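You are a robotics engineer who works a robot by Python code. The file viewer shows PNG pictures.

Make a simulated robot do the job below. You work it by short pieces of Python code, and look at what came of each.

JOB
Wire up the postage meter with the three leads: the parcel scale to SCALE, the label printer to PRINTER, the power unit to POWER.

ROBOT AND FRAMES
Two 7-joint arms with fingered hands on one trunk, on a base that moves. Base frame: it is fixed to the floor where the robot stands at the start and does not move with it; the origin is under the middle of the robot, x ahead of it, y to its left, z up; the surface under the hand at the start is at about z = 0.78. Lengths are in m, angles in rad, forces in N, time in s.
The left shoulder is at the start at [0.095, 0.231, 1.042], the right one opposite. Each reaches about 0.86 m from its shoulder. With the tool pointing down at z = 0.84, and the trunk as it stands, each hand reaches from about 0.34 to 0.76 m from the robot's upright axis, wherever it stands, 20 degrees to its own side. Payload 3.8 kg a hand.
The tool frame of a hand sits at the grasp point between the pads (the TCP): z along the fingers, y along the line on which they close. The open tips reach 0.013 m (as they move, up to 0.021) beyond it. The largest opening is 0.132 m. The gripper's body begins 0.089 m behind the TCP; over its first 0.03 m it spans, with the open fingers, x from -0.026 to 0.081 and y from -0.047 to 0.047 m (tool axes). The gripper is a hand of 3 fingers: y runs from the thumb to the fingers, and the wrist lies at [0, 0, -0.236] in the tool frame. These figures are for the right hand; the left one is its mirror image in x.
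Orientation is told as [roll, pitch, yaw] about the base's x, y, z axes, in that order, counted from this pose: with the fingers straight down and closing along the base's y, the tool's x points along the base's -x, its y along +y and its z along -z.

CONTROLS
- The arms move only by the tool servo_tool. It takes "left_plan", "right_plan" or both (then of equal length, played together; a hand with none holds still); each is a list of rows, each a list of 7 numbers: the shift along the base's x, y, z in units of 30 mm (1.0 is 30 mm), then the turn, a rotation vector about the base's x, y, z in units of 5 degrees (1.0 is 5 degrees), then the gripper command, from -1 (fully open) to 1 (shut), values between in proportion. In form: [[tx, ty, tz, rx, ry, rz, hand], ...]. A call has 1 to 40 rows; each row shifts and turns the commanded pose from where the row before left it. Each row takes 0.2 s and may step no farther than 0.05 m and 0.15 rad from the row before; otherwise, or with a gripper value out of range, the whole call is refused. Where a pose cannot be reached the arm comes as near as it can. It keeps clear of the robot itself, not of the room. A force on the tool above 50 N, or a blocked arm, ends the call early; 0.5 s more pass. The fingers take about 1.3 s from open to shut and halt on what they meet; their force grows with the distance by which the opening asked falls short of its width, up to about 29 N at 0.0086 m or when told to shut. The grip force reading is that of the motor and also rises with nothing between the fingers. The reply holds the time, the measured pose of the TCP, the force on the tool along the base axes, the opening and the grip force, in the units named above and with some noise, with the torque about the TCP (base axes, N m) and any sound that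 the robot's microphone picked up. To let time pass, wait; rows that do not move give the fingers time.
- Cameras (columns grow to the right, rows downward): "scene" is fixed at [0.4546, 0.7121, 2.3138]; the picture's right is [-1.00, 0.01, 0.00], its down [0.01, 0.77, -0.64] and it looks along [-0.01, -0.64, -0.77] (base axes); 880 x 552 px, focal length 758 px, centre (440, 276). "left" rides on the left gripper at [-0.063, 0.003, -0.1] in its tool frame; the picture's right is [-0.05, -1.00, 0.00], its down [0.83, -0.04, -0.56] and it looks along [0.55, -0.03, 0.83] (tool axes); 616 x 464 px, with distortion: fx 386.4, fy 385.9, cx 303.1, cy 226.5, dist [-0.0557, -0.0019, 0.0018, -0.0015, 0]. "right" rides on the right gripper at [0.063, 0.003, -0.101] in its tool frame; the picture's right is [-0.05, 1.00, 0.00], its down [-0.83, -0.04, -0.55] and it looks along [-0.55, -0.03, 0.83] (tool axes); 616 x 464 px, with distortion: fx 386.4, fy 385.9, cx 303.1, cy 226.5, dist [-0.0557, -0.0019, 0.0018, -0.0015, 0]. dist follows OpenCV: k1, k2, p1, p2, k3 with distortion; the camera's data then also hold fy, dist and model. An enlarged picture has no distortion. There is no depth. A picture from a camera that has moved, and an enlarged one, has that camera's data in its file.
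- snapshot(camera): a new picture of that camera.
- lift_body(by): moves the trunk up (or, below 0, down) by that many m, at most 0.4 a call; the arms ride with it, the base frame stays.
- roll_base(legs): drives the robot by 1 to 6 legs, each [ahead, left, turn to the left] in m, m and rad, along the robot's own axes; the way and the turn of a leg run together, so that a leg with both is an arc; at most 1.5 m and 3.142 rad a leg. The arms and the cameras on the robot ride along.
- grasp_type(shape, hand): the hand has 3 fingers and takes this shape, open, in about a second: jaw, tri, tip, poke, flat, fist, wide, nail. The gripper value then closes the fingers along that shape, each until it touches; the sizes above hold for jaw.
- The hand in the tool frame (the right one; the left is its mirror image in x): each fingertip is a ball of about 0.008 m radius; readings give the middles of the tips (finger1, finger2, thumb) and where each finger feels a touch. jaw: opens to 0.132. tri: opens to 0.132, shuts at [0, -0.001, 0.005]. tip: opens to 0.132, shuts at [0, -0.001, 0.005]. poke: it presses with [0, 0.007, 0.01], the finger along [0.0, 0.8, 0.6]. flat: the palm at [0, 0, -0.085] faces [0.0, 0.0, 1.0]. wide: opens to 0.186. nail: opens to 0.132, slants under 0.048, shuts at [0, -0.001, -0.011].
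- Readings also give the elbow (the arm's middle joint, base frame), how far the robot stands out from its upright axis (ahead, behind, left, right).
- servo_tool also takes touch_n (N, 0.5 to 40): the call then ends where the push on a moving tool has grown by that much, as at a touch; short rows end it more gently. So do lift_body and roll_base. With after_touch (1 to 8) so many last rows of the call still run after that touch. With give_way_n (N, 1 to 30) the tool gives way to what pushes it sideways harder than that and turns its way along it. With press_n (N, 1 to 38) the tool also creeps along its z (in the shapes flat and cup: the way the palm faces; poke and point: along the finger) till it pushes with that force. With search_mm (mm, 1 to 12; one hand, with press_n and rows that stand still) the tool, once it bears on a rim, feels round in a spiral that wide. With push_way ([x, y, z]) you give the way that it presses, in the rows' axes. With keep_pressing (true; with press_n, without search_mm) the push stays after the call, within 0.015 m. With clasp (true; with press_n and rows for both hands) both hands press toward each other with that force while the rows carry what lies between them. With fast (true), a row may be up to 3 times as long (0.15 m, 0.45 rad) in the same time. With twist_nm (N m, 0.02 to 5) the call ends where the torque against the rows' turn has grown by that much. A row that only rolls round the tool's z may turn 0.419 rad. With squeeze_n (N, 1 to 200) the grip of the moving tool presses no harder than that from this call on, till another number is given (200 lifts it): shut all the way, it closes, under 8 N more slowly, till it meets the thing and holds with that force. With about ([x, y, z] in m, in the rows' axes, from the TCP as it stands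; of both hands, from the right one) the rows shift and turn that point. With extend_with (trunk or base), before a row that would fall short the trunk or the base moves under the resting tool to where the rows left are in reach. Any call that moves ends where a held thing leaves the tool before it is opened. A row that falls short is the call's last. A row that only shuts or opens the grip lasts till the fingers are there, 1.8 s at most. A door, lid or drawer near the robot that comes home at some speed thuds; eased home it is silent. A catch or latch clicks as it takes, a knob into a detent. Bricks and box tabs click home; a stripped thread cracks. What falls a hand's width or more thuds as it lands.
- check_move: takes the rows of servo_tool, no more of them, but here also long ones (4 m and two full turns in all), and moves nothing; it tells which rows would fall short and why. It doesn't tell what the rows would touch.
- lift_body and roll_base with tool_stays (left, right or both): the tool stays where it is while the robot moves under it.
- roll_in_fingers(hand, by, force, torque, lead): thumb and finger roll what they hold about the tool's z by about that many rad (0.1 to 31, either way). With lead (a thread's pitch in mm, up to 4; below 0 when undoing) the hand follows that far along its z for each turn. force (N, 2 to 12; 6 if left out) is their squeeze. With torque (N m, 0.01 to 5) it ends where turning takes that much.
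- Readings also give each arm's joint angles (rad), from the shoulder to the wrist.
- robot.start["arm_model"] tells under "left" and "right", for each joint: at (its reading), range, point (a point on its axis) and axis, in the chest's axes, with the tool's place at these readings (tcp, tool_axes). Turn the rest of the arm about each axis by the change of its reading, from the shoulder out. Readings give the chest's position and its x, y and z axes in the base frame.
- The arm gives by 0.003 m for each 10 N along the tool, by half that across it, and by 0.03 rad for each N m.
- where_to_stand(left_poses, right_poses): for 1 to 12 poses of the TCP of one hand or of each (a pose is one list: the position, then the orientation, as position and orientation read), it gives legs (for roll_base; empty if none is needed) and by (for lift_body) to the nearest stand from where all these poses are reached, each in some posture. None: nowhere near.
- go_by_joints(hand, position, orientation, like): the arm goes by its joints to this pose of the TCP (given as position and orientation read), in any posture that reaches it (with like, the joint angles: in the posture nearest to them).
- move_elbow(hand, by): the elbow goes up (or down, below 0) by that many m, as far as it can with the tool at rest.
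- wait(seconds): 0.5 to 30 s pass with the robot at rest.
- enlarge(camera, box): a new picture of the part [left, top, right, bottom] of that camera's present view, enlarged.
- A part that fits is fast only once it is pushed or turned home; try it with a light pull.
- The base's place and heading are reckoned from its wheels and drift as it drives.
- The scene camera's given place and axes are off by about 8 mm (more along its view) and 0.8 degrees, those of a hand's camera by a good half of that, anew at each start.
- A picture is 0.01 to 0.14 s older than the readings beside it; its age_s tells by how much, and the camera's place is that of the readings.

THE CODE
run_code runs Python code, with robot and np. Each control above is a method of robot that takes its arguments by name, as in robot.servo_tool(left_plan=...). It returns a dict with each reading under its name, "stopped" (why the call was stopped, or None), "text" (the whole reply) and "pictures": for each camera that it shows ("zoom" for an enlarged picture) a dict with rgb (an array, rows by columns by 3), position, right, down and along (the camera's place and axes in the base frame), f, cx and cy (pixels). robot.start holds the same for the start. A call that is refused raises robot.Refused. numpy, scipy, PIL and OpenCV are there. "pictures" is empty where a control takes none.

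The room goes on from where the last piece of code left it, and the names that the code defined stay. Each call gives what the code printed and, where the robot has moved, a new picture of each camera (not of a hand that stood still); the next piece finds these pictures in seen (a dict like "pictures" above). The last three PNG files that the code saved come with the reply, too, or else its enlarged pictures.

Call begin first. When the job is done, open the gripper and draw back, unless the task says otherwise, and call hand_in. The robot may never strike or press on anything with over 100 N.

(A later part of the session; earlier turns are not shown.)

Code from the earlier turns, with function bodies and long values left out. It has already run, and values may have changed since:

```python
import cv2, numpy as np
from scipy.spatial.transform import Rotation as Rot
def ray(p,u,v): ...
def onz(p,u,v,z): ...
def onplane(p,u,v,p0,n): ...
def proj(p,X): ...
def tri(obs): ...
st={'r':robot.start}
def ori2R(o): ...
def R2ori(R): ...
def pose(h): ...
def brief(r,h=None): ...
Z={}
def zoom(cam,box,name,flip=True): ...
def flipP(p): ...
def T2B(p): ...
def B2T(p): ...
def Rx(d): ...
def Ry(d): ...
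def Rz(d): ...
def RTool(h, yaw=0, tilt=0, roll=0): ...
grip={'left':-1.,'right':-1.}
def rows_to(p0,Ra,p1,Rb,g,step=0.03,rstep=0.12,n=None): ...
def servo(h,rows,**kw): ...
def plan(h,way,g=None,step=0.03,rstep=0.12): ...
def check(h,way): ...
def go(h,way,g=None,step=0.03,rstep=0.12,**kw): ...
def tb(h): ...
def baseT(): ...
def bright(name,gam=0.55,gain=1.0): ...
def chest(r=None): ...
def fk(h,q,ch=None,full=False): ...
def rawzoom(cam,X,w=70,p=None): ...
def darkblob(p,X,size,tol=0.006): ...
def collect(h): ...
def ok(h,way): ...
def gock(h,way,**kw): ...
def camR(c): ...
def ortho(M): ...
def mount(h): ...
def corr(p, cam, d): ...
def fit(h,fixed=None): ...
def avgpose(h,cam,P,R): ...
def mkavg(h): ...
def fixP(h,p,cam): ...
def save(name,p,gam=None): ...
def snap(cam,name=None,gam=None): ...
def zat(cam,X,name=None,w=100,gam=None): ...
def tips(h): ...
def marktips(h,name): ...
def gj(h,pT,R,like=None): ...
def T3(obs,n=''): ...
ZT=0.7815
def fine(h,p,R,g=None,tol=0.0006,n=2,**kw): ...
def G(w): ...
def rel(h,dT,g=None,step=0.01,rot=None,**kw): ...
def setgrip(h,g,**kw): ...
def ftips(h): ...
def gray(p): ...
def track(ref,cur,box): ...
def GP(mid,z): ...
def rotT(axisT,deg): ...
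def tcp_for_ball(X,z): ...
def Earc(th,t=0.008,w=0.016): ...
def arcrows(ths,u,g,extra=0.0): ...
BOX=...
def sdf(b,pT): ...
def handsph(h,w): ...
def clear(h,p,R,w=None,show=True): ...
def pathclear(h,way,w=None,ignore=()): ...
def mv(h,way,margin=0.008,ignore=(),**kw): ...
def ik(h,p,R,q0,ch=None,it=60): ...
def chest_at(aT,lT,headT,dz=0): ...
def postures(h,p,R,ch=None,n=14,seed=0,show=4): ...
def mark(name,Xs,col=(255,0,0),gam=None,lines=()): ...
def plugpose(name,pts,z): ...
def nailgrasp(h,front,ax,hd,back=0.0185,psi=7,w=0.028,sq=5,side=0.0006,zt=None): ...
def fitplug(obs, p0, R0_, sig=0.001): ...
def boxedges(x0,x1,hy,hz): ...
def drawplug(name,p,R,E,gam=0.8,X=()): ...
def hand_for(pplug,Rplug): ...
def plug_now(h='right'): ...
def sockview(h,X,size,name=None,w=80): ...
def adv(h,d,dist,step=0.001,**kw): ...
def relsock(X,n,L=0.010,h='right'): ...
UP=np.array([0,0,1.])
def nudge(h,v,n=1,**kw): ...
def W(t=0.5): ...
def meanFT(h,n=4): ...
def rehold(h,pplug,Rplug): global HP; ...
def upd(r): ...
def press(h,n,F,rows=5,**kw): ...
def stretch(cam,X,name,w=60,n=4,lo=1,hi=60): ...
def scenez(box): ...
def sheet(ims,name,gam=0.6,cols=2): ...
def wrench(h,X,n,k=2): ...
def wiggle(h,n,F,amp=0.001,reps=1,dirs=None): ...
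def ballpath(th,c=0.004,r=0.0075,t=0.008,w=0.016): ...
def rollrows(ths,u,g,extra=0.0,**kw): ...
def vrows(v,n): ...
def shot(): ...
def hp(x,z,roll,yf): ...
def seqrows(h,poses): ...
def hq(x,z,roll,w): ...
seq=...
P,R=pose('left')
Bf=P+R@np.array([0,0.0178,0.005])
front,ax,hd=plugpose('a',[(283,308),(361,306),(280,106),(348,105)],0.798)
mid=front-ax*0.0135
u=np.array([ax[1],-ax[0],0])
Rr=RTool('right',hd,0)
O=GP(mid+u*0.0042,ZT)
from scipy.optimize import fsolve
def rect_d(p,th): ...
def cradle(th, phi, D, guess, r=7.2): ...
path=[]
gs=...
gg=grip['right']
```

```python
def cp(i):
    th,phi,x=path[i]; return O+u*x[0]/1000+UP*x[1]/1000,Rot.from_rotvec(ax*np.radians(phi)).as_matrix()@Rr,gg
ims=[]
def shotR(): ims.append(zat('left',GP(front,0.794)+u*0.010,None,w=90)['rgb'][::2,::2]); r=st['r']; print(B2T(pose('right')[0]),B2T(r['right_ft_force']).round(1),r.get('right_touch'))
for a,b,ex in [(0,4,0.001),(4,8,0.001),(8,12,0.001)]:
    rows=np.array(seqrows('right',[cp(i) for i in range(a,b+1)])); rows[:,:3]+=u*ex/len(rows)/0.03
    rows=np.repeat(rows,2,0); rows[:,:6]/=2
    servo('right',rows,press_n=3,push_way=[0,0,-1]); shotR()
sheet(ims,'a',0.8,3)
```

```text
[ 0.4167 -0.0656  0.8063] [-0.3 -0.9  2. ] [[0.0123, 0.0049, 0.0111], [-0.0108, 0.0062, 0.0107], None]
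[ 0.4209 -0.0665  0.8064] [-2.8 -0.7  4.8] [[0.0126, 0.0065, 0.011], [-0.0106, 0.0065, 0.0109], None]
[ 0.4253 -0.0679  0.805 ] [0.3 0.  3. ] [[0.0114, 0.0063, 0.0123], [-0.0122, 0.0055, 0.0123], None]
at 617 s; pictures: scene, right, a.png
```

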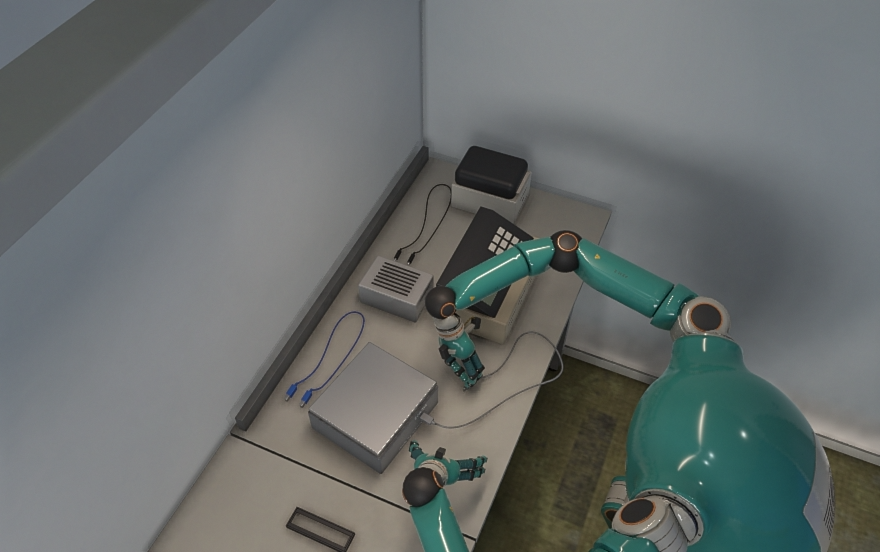

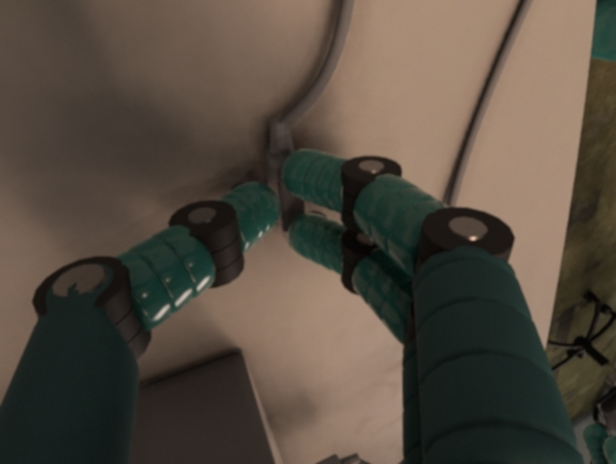

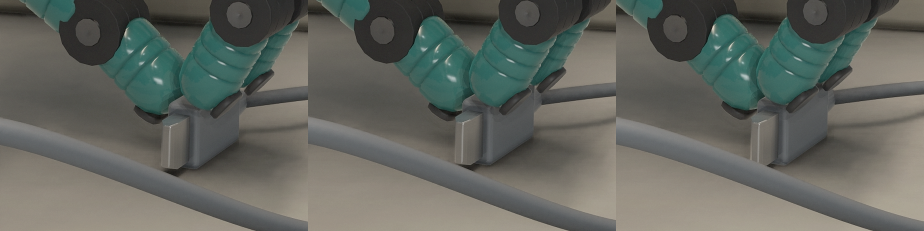

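```python
rel('right',[0,0,0.008],step=0.002); setgrip('right',G(0.035))
go('right',[(T2B([0.415,-0.08,0.84]),Rr)],step=0.01); W()
zat('right',T2B([0.422,-0.068,0.795]),'a',w=170,gam=0.8)
```

```text
at 621 s; pictures: scene, right, a.png
```

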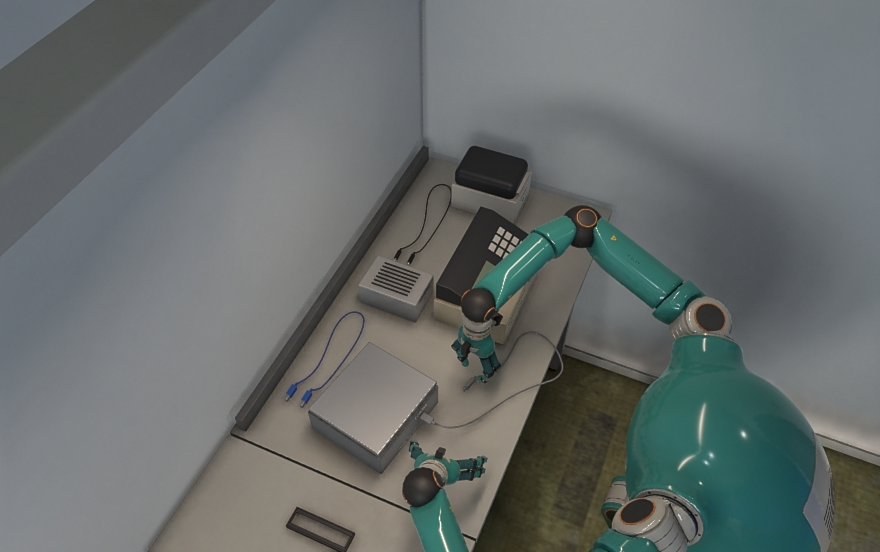

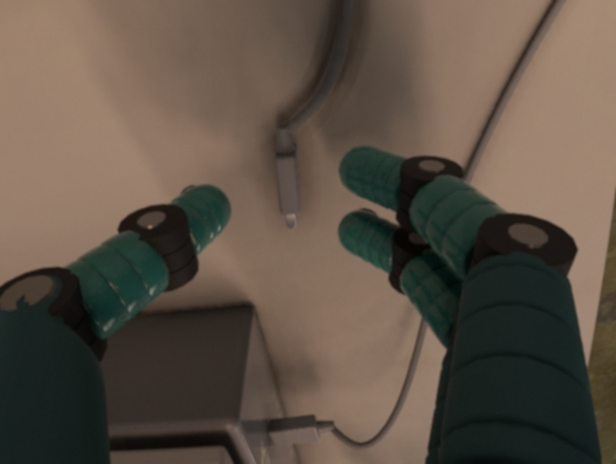

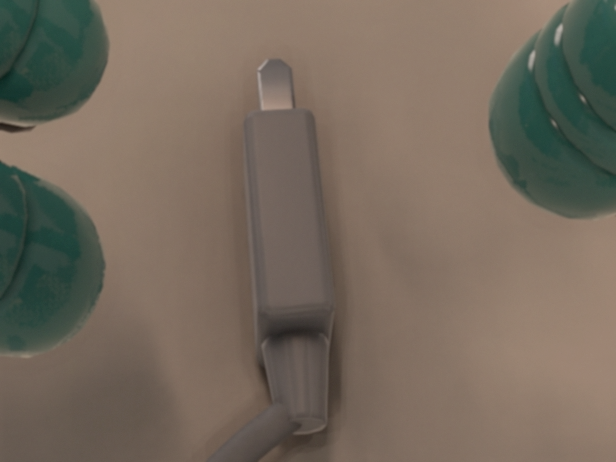

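```python
import inspect
W(0.5); tb('right'); tb('left')
Z['r']=snap('right','r'); Z['l']=snap('left','l'); S=snap('scene','s')
print(BOX)
```

```text
right T-pos [ 0.4161 -0.079   0.8401] yaw 73.5 tilt -0.0 roll 0.4 F(T) [-0.2  0.5  0.4] Tq [ 0.   -0.03  0.01] w 0.0334 ff 0.0 q [2.278, 0.913, -1.588, 1.637, -1.304, 1.41, 1.464] elT [ 0.28 -0.34  1.12] stop None
left T-pos [0.3837 0.1588 0.865 ] yaw -84.9 tilt 41.9 roll 0.2 F(T) [ 0.2 -0.6 -0.1] Tq [-0.01 -0.03  0.02] w 0.1313 ff 0.1 q [1.382, 1.471, -0.703, 1.927, -1.073, 1.1, 0.792] elT [0.14 0.51 1.01] stop None
{'meter': (0.476, -0.356, -1.0, 0.096, 0.151, 0.78, 0.868), 'meter2': (0.495, -0.356, -1.0, 0.075, 0.147, 0.78, 0.895), 'meter3': (0.52, -0.356, -1.0, 0.05, 0.147, 0.78, 0.932), 'scale': (0.604, 0.083, -11.8, 0.117, 0.107, 0.78, 0.872), 'power': (0.686, -0.237, -1.5, 0.079, 0.057, 0.78, 0.858), 'printer': (0.594, -0.665, 0, 0.097, 0.072, 0.78, 0.935), 'table': (0.58, 0, 0, 0.3, 0.75, 0.74, 0.7815), 'rail': (0.86, -0.23, 0, 0.03, 0.52, 0.78, 0.82), 'back': (0.97, 0, 0, 0.1, 2, 0, 2.0), 'wall': (0, -0.87, 0, 2, 0.1, 0, 3)}
at 621 s; pictures: scene, r.png, l.png, s.png
```

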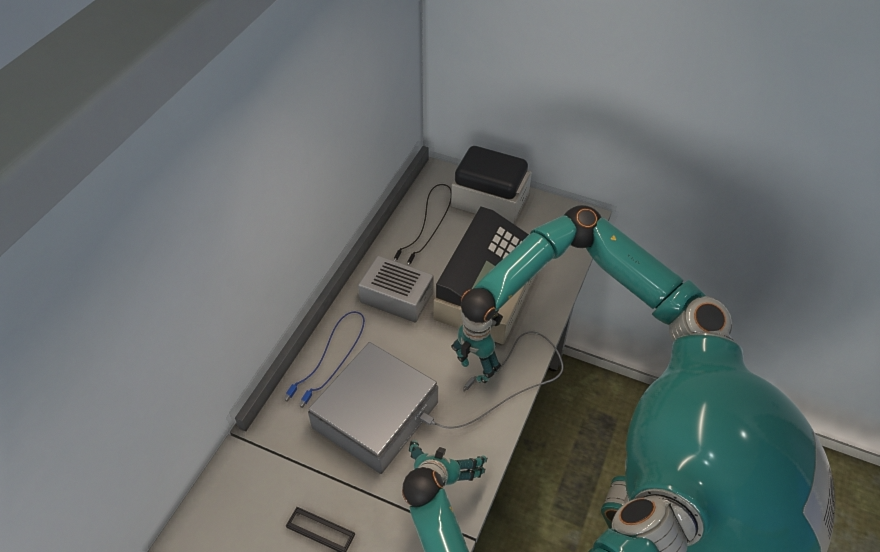

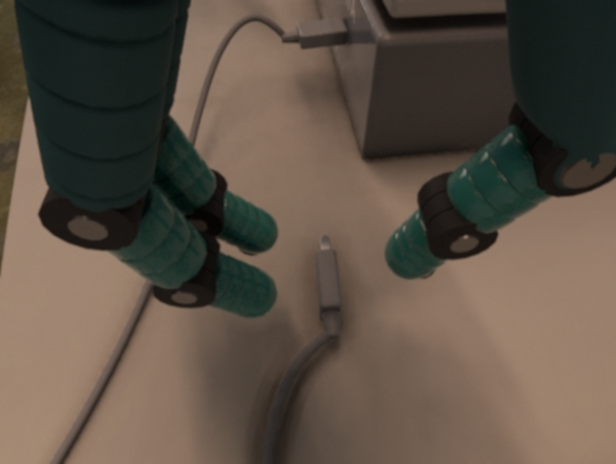

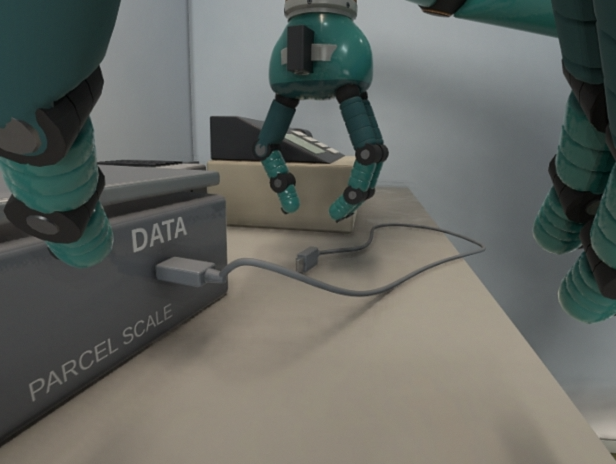

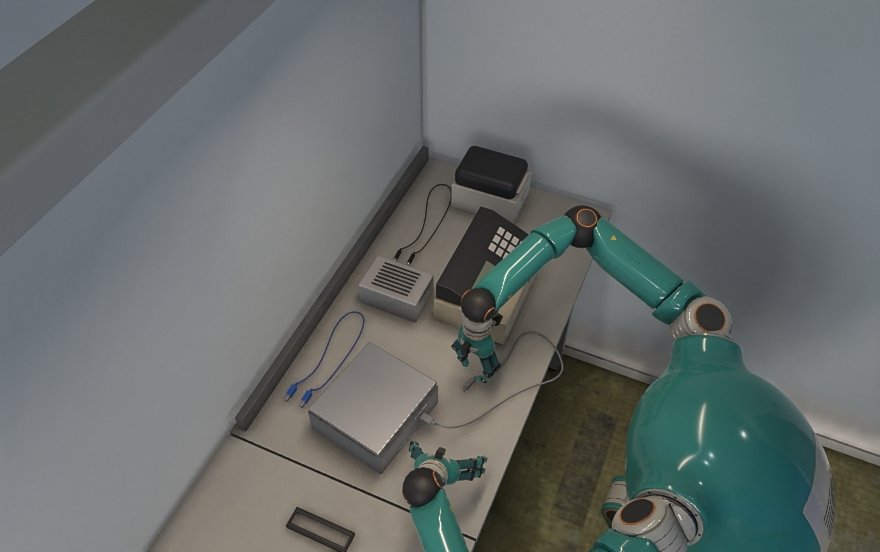

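```python
Z['a']=zat('right',T2B([0.42,-0.065,0.795]),'a',w=150)
```

```text
at 621 s; pictures: a.png
```

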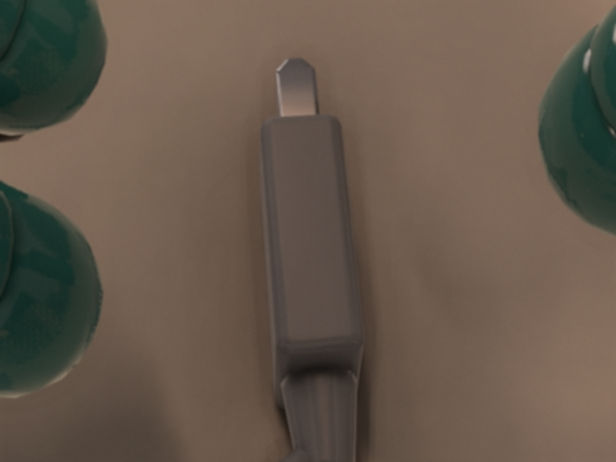

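```python
front,ax,hd=plugpose('a',[(273,347),(362,343),(262,120),(340,117)],0.798)
mid=front-ax*0.0138; u=np.array([ax[1],-ax[0],0]); O=GP(mid+u*0.0042,ZT)
Rr=RTool('right',hd,0)
def rot2(v,th):
    c,s=np.cos(np.radians(th)),np.sin(np.radians(th)); return np.array([v[0]*c+v[1]*s,-v[0]*s+v[1]*c])
def hp(th,phi0=-34,s=1.8,dz=0,phi=None):
    # hand pose with the thumb ball at local (-s,23.9)
    phi=phi0+th if phi is None else phi
    T=rot2([-s,23.9],th); x=T-rot2([9,-4],phi)
    return O+u*x[0]/1000+UP*(x[1]/1000+dz),Rot.from_rotvec(ax*np.radians(phi)).as_matrix()@Rr
for th in [0,30,60,70]:
    p,R=hp(th); clear('right',p,R,0.0)
setgrip('right',G(0.001),squeeze_n=5)
mv('right',[hp(0,dz=0.03),hp(0,dz=0.008)],margin=0.002,step=0.01)
ftips('right')
Z['b']=zat('left',GP(mid,0.80),'b',w=120); Z['c']=zat('right',GP(mid,0.80),'c',w=200)
```

```text
front [ 0.4237 -0.0537  0.798 ] hd 73.1 len 0.0262 w 0.0087 0.0084
right clear [(0.0049, 'table', 'mid'), (0.0694, 'scale', 'tip'), (0.0864, 'meter', 'cam')]
right clear [(0.0114, 'table', 'tip'), (0.0536, 'scale', 'box'), (0.0643, 'meter2', 'cam')]
right clear [(0.005, 'table', 'tip'), (0.0374, 'scale', 'box'), (0.0396, 'meter2', 'cam')]
right clear [(-0.0, 'table', 'mid'), (0.0299, 'scale', 'box'), (0.0336, 'meter3', 'cam')]
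right path [(0.0129, 'table', 'mid'), (0.0669, 'meter2', 'cam'), (0.0694, 'scale', 'tip')]
right T-pos [ 0.4129 -0.0659  0.8114] yaw 73.0 tilt 0.1 roll -34.2 F(T) [0.5 0.4 0.3] Tq [ 0.01 -0.    0.02] w 0.0 ff 4.8 q [2.37, 0.791, -1.785, 2.047, -1.969, 1.414, 2.14] elT [ 0.29 -0.3   1.13] stop None
[[0.0115, 0.0046, 0.0057], [-0.0127, 0.0041, 0.0046], [0.0, -0.0051, 0.004]] []
at 626 s; pictures: scene, right, b.png, c.png
```

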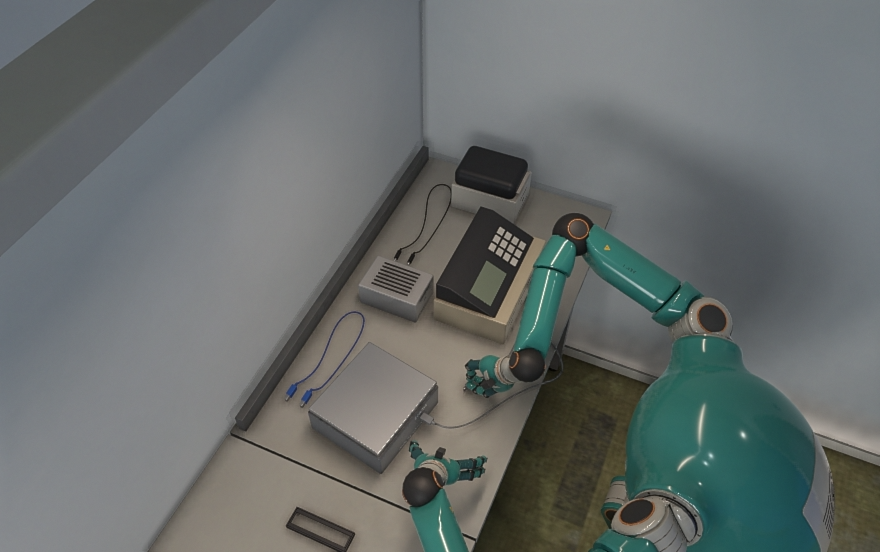

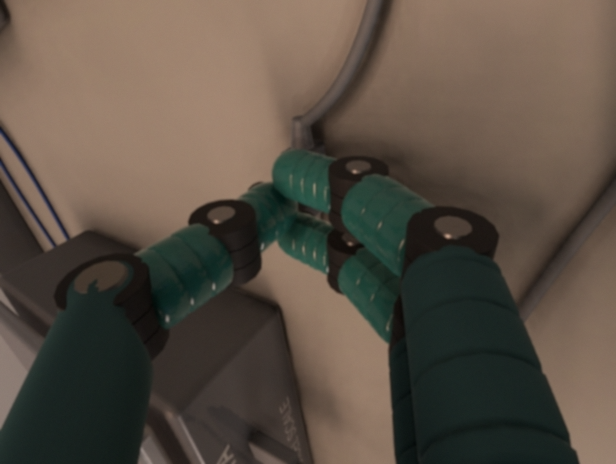

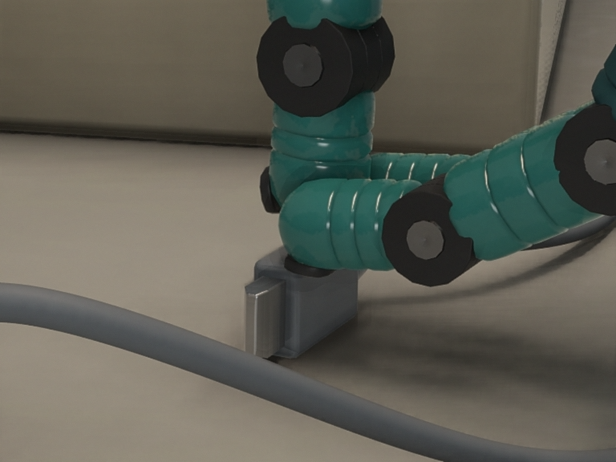

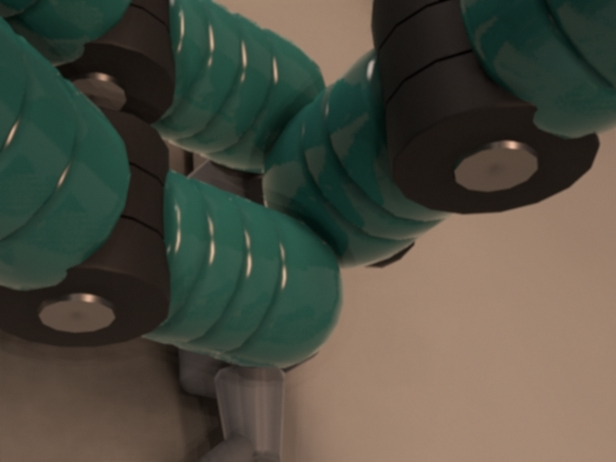

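```python
rel('right',[0,0,0.012],step=0.006); setgrip('right',G(0.012),squeeze_n=5); setgrip('right',G(0.003)); W(0.5); ftips('right'); tb('right')
Z['b']=zat('left',GP(mid,0.80),'b',w=120)
```

```text
[[0.0116, 0.0097, 0.0047], [-0.0123, 0.0104, 0.0066], [-0.0003, -0.0107, 0.0038]] []
right T-pos [ 0.413  -0.0642  0.8233] yaw 73.1 tilt -0.0 roll -34.3 F(T) [0.1 0.8 0.3] Tq [-0.03 -0.01  0.02] w 0.0027 ff 0.2 q [2.386, 0.794, -1.785, 2.046, -1.948, 1.41, 2.129] elT [ 0.28 -0.3   1.14] stop None
at 632 s; pictures: scene, right, b.png
```

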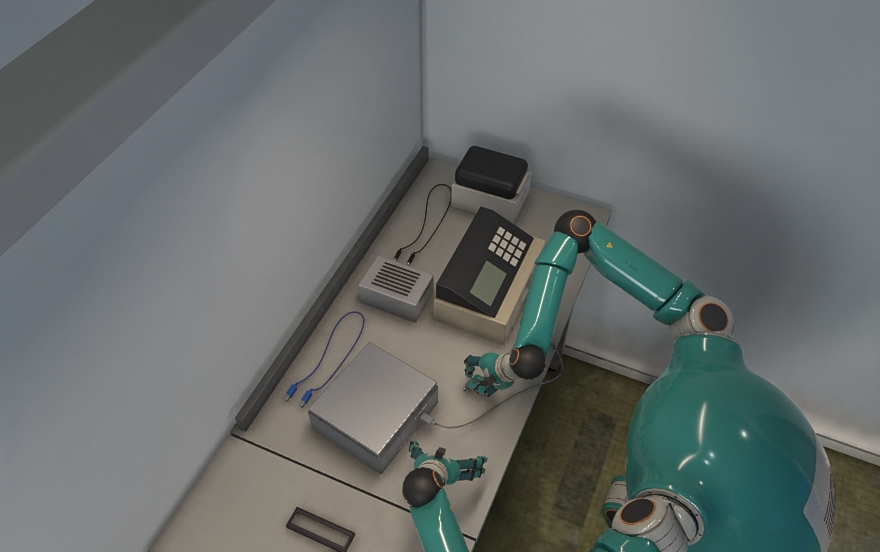

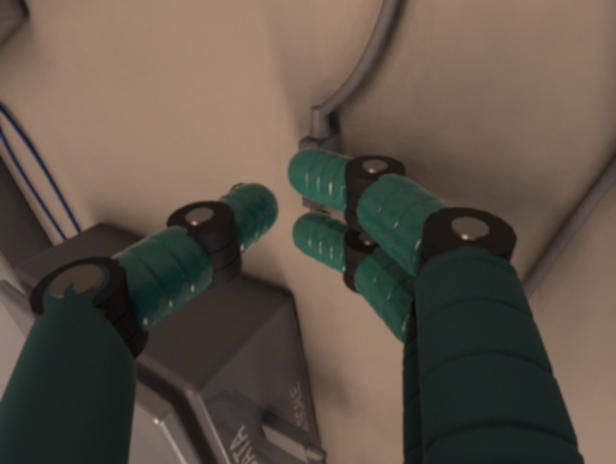

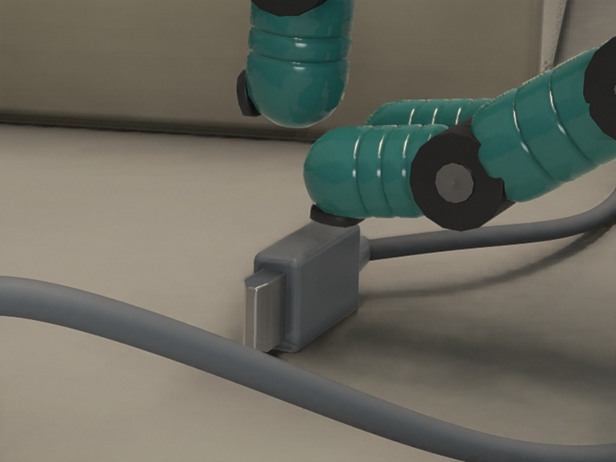

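```python
def hp2(th,dz=0):
    phi=-34+th*19/35 if th<=35 else th-50
    s=2.8+7.6*np.radians(th-phi-34)
    T=rot2([-s,24.1],th); x=T-rot2([10.7,-3.8],phi)
    return O+u*x[0]/1000+UP*(x[1]/1000+dz),Rot.from_rotvec(ax*np.radians(phi)).as_matrix()@Rr
p,R=hp2(0,0.018); go('right',[(p,R)],step=0.004); 
p,R=hp2(0,0.003); go('right',[(p,R)],step=0.003); tb('right'); print(B2T(p))
Z['b']=zat('left',GP(mid,0.80),'b',w=100); Z['c']=zat('right',GP(mid,0.80),'c',w=200)
```

```text
right T-pos [ 0.4094 -0.0636  0.8047] yaw 73.1 tilt 0.1 roll -34.3 F(T) [-0.   0.3  0.2] Tq [-0.02  0.   -0.02] w 0.0027 ff 0.2 q [2.351, 0.777, -1.799, 2.047, -1.988, 1.407, 2.159] elT [ 0.29 -0.3   1.13] stop None
[ 0.4105 -0.0641  0.8058]
at 634 s; pictures: scene, right, b.png, c.png
```

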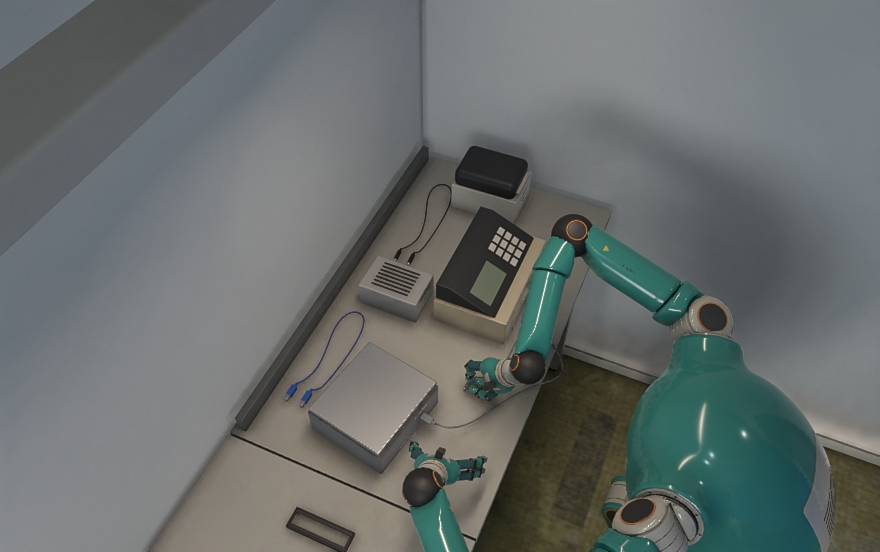

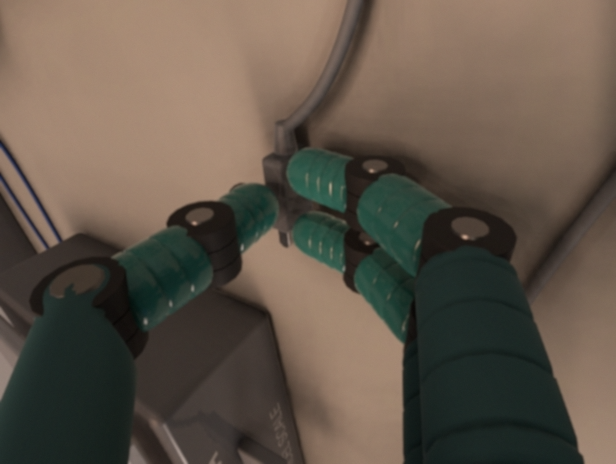

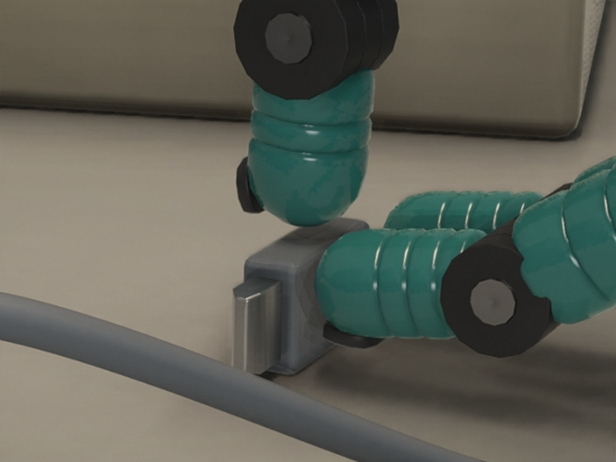

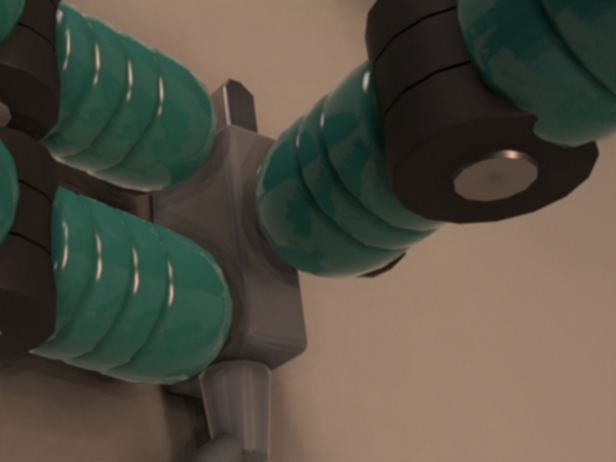

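```python
DN=[0.,0.,-1.]
servo('right',[[0,0,0,0,0,0,grip['right']]]*8,press_n=2.5,push_way=DN); tb('right'); ftips('right')
gg=grip['right']
rows=seqrows('right',[hp2(t)+(gg,) for t in np.linspace(0,35,15)])
servo('right',rows,press_n=2.5,push_way=DN); tb('right'); ftips('right'); print(B2T(hp2(35)[0]))
Z['b']=zat('left',GP(mid,0.80),'b',w=100); Z['c']=zat('right',GP(mid+u*0.01,0.795),'c',w=200)
```

```text
right T-pos [ 0.411  -0.0642  0.8016] yaw 73.1 tilt 0.2 roll -34.4 F(T) [-0.1  0.6  2.6] Tq [-0.03 -0.06  0.03] w 0.0028 ff 0.0 q [2.344, 0.771, -1.801, 2.046, -1.997, 1.407, 2.166] elT [ 0.29 -0.3   1.13] stop None
[[0.0116, 0.0097, 0.0047], [-0.0123, 0.0104, 0.0066], [-0.0003, -0.0107, 0.0038]] ['right_touch: [-, -, [0.0004, -0.0074, 0.01]]']
right T-pos [ 0.4225 -0.0682  0.8031] yaw 73.1 tilt 0.2 roll -15.2 F(T) [0.  0.7 3.4] Tq [-0.01 -0.05  0.02] w 0.0014 ff 0.1 q [2.285, 0.86, -1.686, 1.817, -1.637, 1.302, 1.761] elT [ 0.28 -0.33  1.12] stop None
[[0.0116, 0.0097, 0.0047], [-0.0123, 0.0104, 0.0066], [0.0, -0.0105, 0.0053]] ['right_touch: [-, [-0.0137, 0.0095, 0.0146], [-0.0003, -0.0065, 0.0093]]']
[ 0.4222 -0.0677  0.805 ]
at 639 s; pictures: scene, right, b.png, c.png
```

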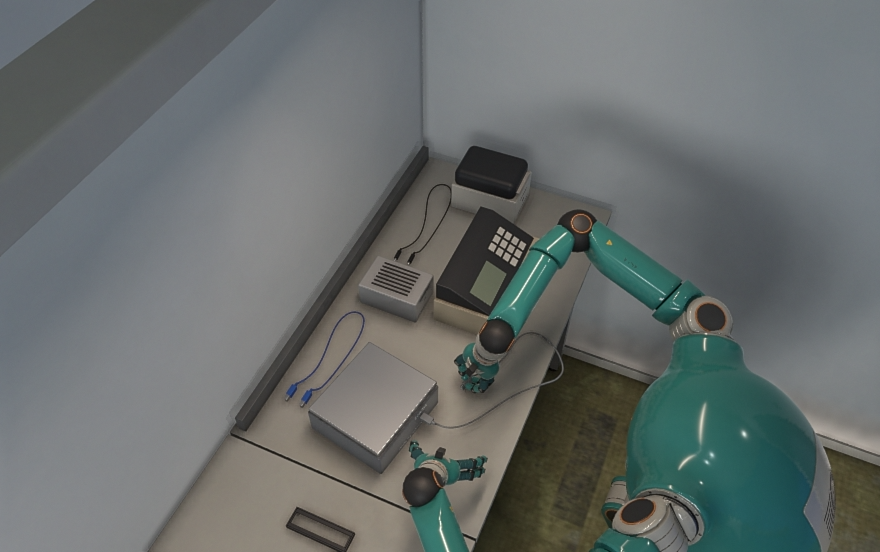

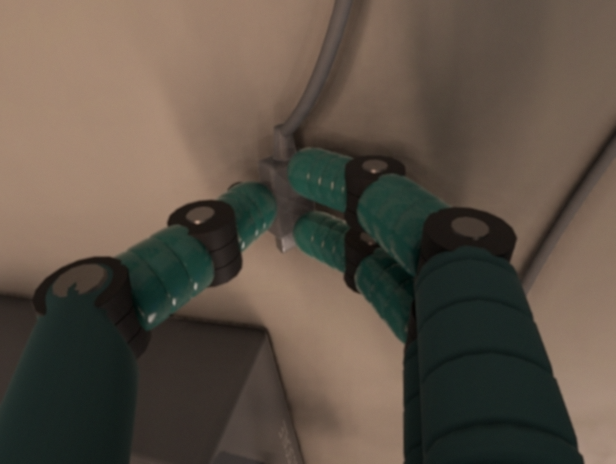

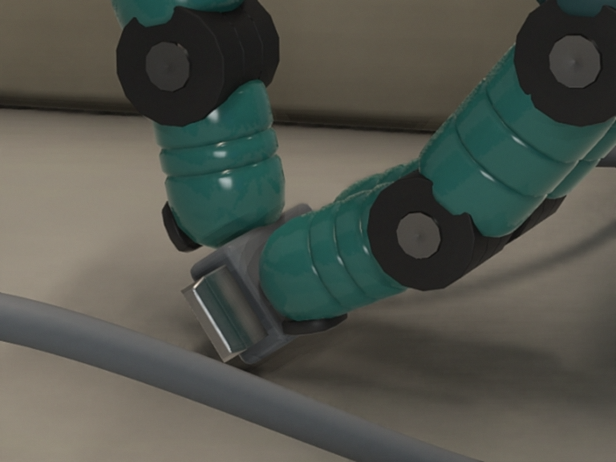

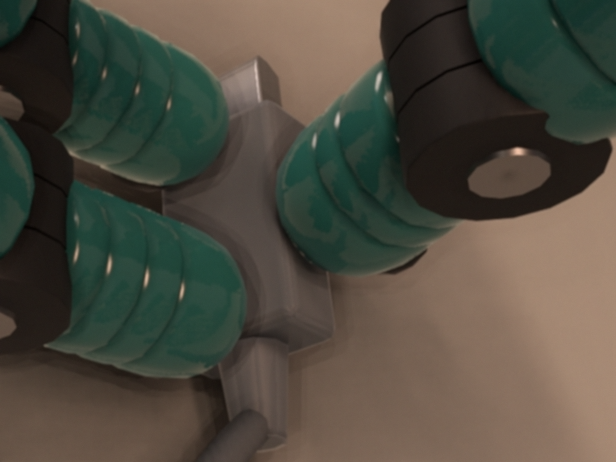

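```python
rows=seqrows('right',[hp2(t)+(gg,) for t in np.linspace(35,68,15)])
servo('right',rows,press_n=2.5,push_way=DN); tb('right'); ftips('right'); print(B2T(hp2(68)[0]))
Z['b']=zat('left',GP(mid+u*0.01,0.795),'b',w=100); Z['c']=zat('right',GP(mid+u*0.012,0.79),'c',w=200)
```

```text
right T-pos [ 0.436  -0.071   0.8011] yaw 73.2 tilt -0.1 roll 18.2 F(T) [-0.7  0.2  2. ] Tq [-0.    0.01 -0.02] w 0.0025 ff 0.1 q [2.121, 0.752, -1.532, 1.194, -1.108, 1.553, 1.161] elT [ 0.3  -0.3   1.06] stop None
[[0.0116, 0.0097, 0.0047], [-0.012, 0.0093, 0.0052], [0.0, -0.0105, 0.0053]] ['right_touch: [[0.0106, 0.0076, 0.0149], [-0.0112, 0.008, 0.0135], [0.0, -0.0042, 0.009]]']
[ 0.4347 -0.0715  0.802 ]
at 643 s; pictures: scene, right, b.png, c.png
```

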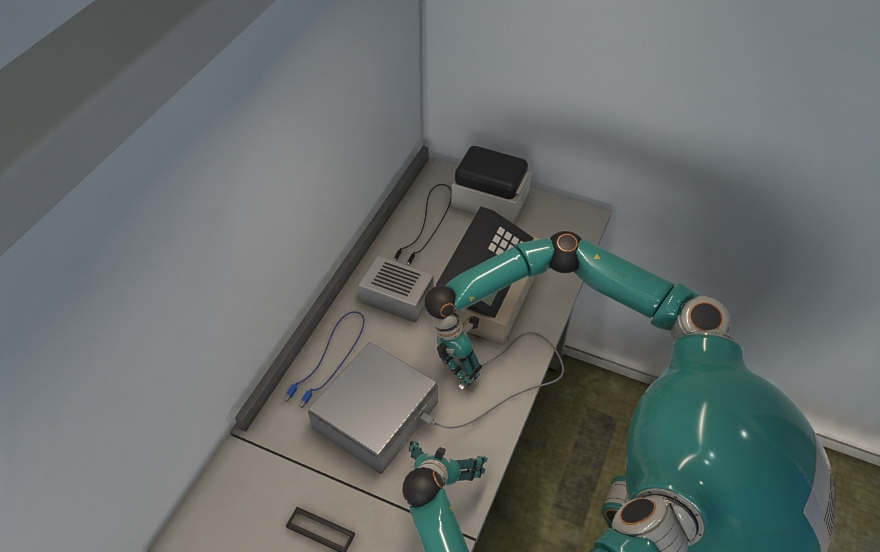

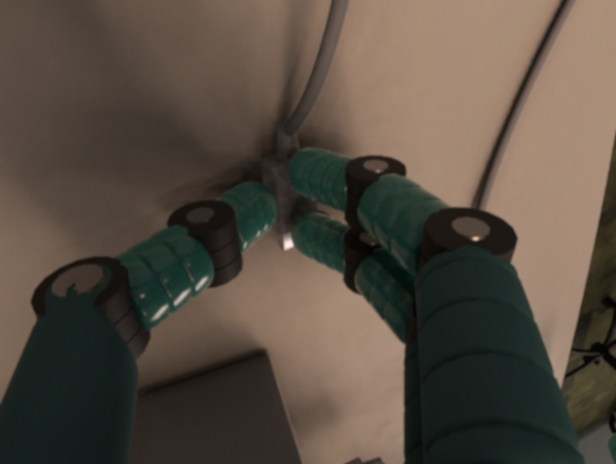

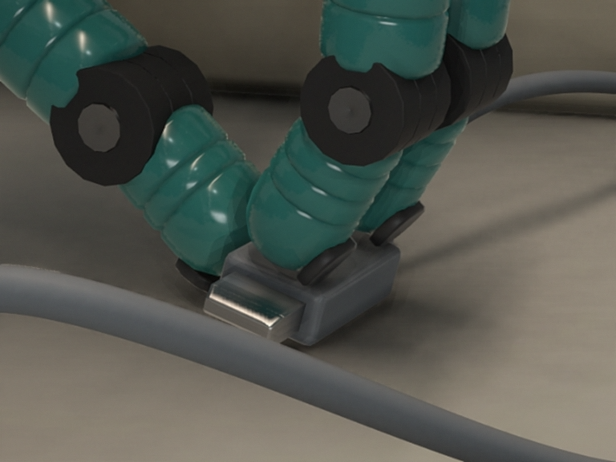

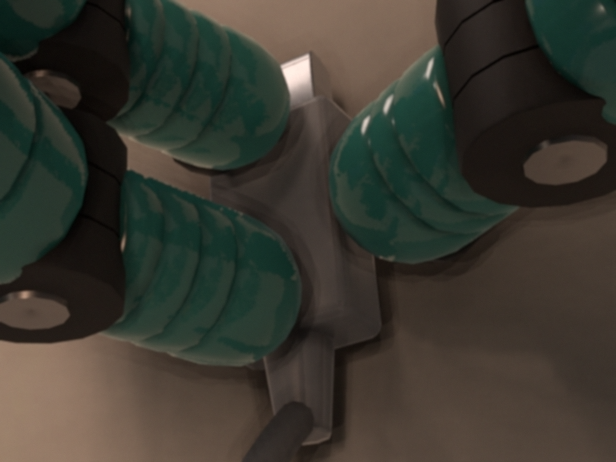

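```python
p,R=pose('right')
R2=Rot.from_rotvec(ax*np.radians(-8)).as_matrix()@R
rows=rows_to(p,R,p+u*0.002-UP*0.0015,R2,gg,n=6)
servo('right',rows,press_n=2.5,push_way=DN); tb('right'); ftips('right')
p,R=pose('right')
rows=rows_to(p,R,p+u*0.0025,R,G(0.008),n=3)+[[0,0,0,0,0,0,G(0.008)]]*5
servo('right',rows,press_n=2.5,push_way=DN); tb('right'); ftips('right')
Z['b']=zat('left',GP(mid+u*0.01,0.795),'b',w=100); Z['c']=zat('right',GP(mid+u*0.012,0.79),'c',w=200)
```

```text
right T-pos [ 0.4367 -0.072   0.8006] yaw 73.1 tilt -0.2 roll 10.0 F(T) [-0.   0.5  4.5] Tq [ 0.03  0.03 -0.03] w 0.0019 ff 0.0 q [2.157, 0.799, -1.559, 1.356, -1.213, 1.461, 1.278] elT [ 0.29 -0.31  1.08] stop None
[[0.0116, 0.0097, 0.0047], [-0.0116, 0.0102, 0.004], [0.0, -0.0097, 0.0048]] ['right_touch: [[0.01, 0.0087, 0.014], [-0.0113, 0.0079, 0.0138], -]']
right T-pos [ 0.4379 -0.0726  0.8015] yaw 72.9 tilt -0.2 roll 10.0 F(T) [-0.6 -0.5  2.2] Tq [0.05 0.03 0.04] w 0.0066 ff 0.0 q [2.157, 0.798, -1.559, 1.346, -1.215, 1.463, 1.271] elT [ 0.29 -0.31  1.08] stop None
[[0.0115, 0.0113, 0.0047], [-0.0122, 0.0122, 0.0054], [-0.0003, -0.0132, 0.0053]] ['right_touch: [[0.0096, 0.0111, 0.0145], [-0.0111, 0.0093, 0.0139], -]']
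at 646 s; pictures: scene, right, b.png, c.png
```

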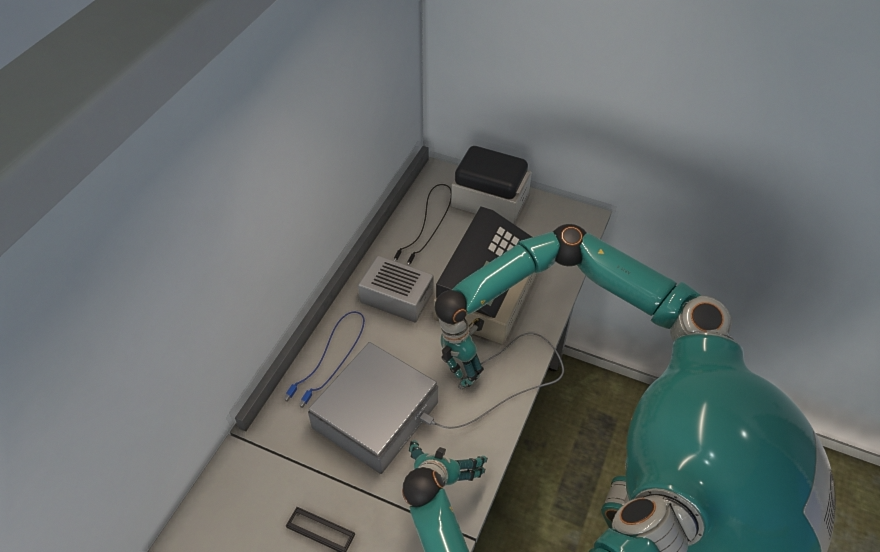

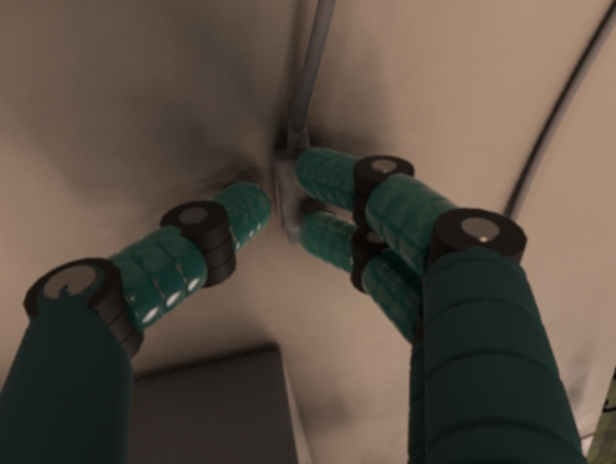

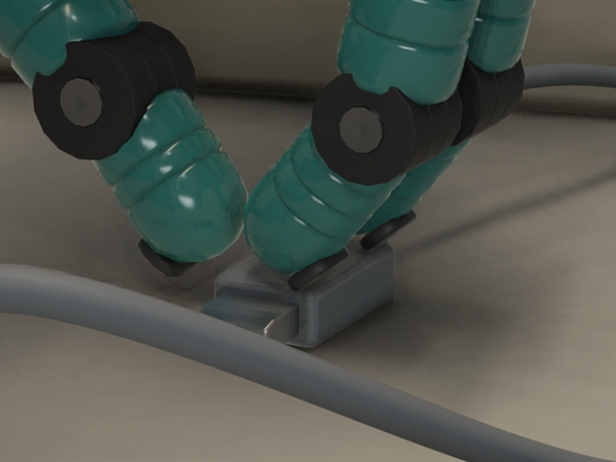

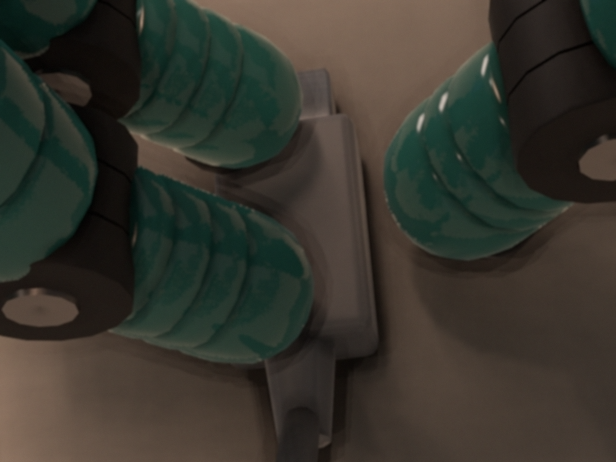

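```python
rel('right',[0,0,0.005],step=0.001); W(1); tb('right'); ftips('right')
Z['b']=zat('left',GP(mid+u*0.01,0.795),'b',w=100); Z['c']=zat('right',GP(mid+u*0.012,0.79),'c',w=200)
```

```text
right T-pos [ 0.4395 -0.0729  0.8065] yaw 72.9 tilt -0.3 roll 9.9 F(T) [0.3 0.3 0.5] Tq [ 0.03 -0.02  0.  ] w 0.0067 ff 0.0 q [2.162, 0.801, -1.555, 1.347, -1.211, 1.47, 1.272] elT [ 0.29 -0.32  1.08] stop None
[[0.0115, 0.0113, 0.0047], [-0.0122, 0.0122, 0.0054], [-0.0003, -0.0132, 0.0053]] []
at 649 s; pictures: scene, right, b.png, c.png
```

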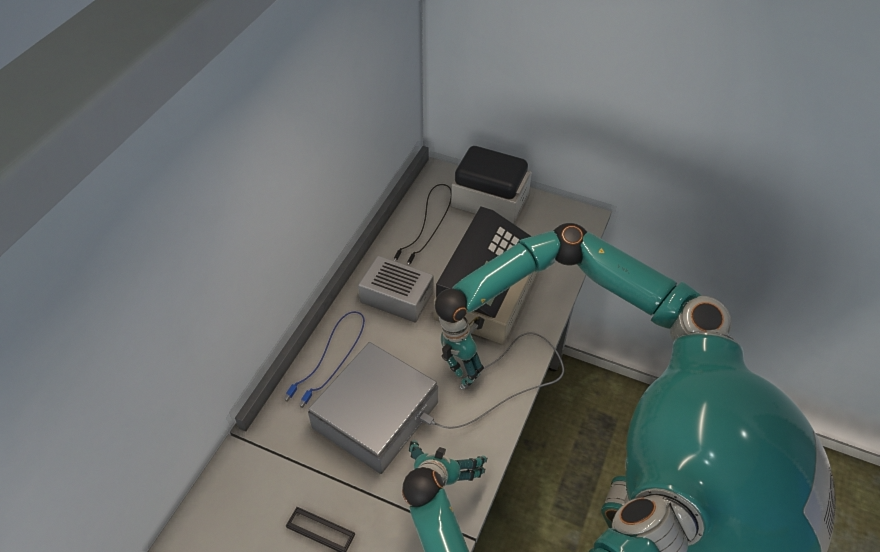

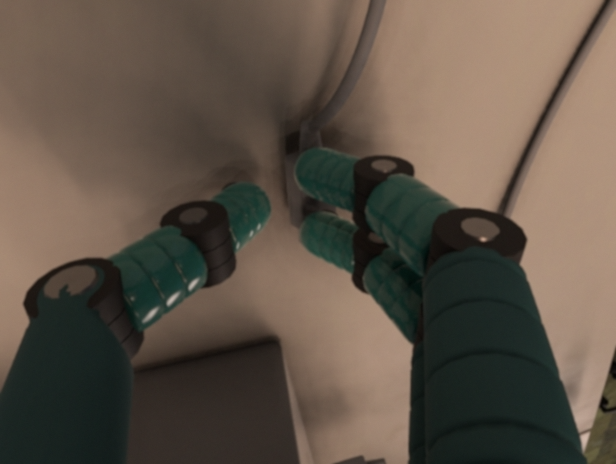

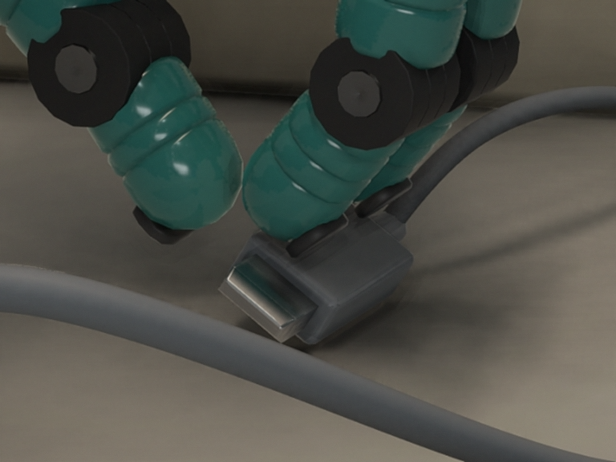

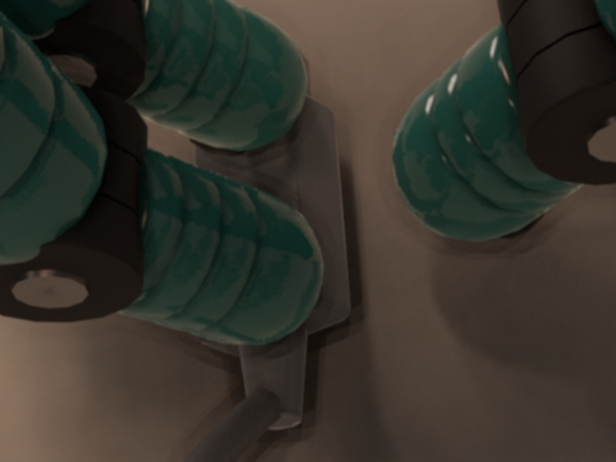

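```python
rel('right',[0,0,-0.004],step=0.001)
servo('right',[[0,0,0,0,0,0,grip['right']]]*6,press_n=2,push_way=DN); tb('right'); ftips('right')
Z['b']=zat('left',GP(mid+u*0.01,0.795),'b',w=100); Z['c']=zat('right',GP(mid+u*0.012,0.79),'c',w=200)
print(st['r']['left_fingertips'])
```

```text
right T-pos [ 0.4389 -0.0747  0.8018] yaw 72.9 tilt -0.2 roll 10.0 F(T) [-0.  -0.7  2.1] Tq [0.04 0.01 0.01] w 0.0074 ff 0.0 q [2.155, 0.799, -1.559, 1.347, -1.216, 1.463, 1.271] elT [ 0.29 -0.32  1.08] stop None
[[0.0115, 0.0113, 0.0047], [-0.0122, 0.0122, 0.0054], [-0.0003, -0.0132, 0.0053]] ['right_touch: [[0.0095, 0.0109, 0.0137], [-0.0118, 0.0116, 0.0143], -]']
[[-0.0109, 0.0748, 0.005], [0.0117, 0.0729, 0.0062], [-0.0004, -0.0747, 0.0032]]
at 651 s; pictures: scene, right, b.png, c.png
```

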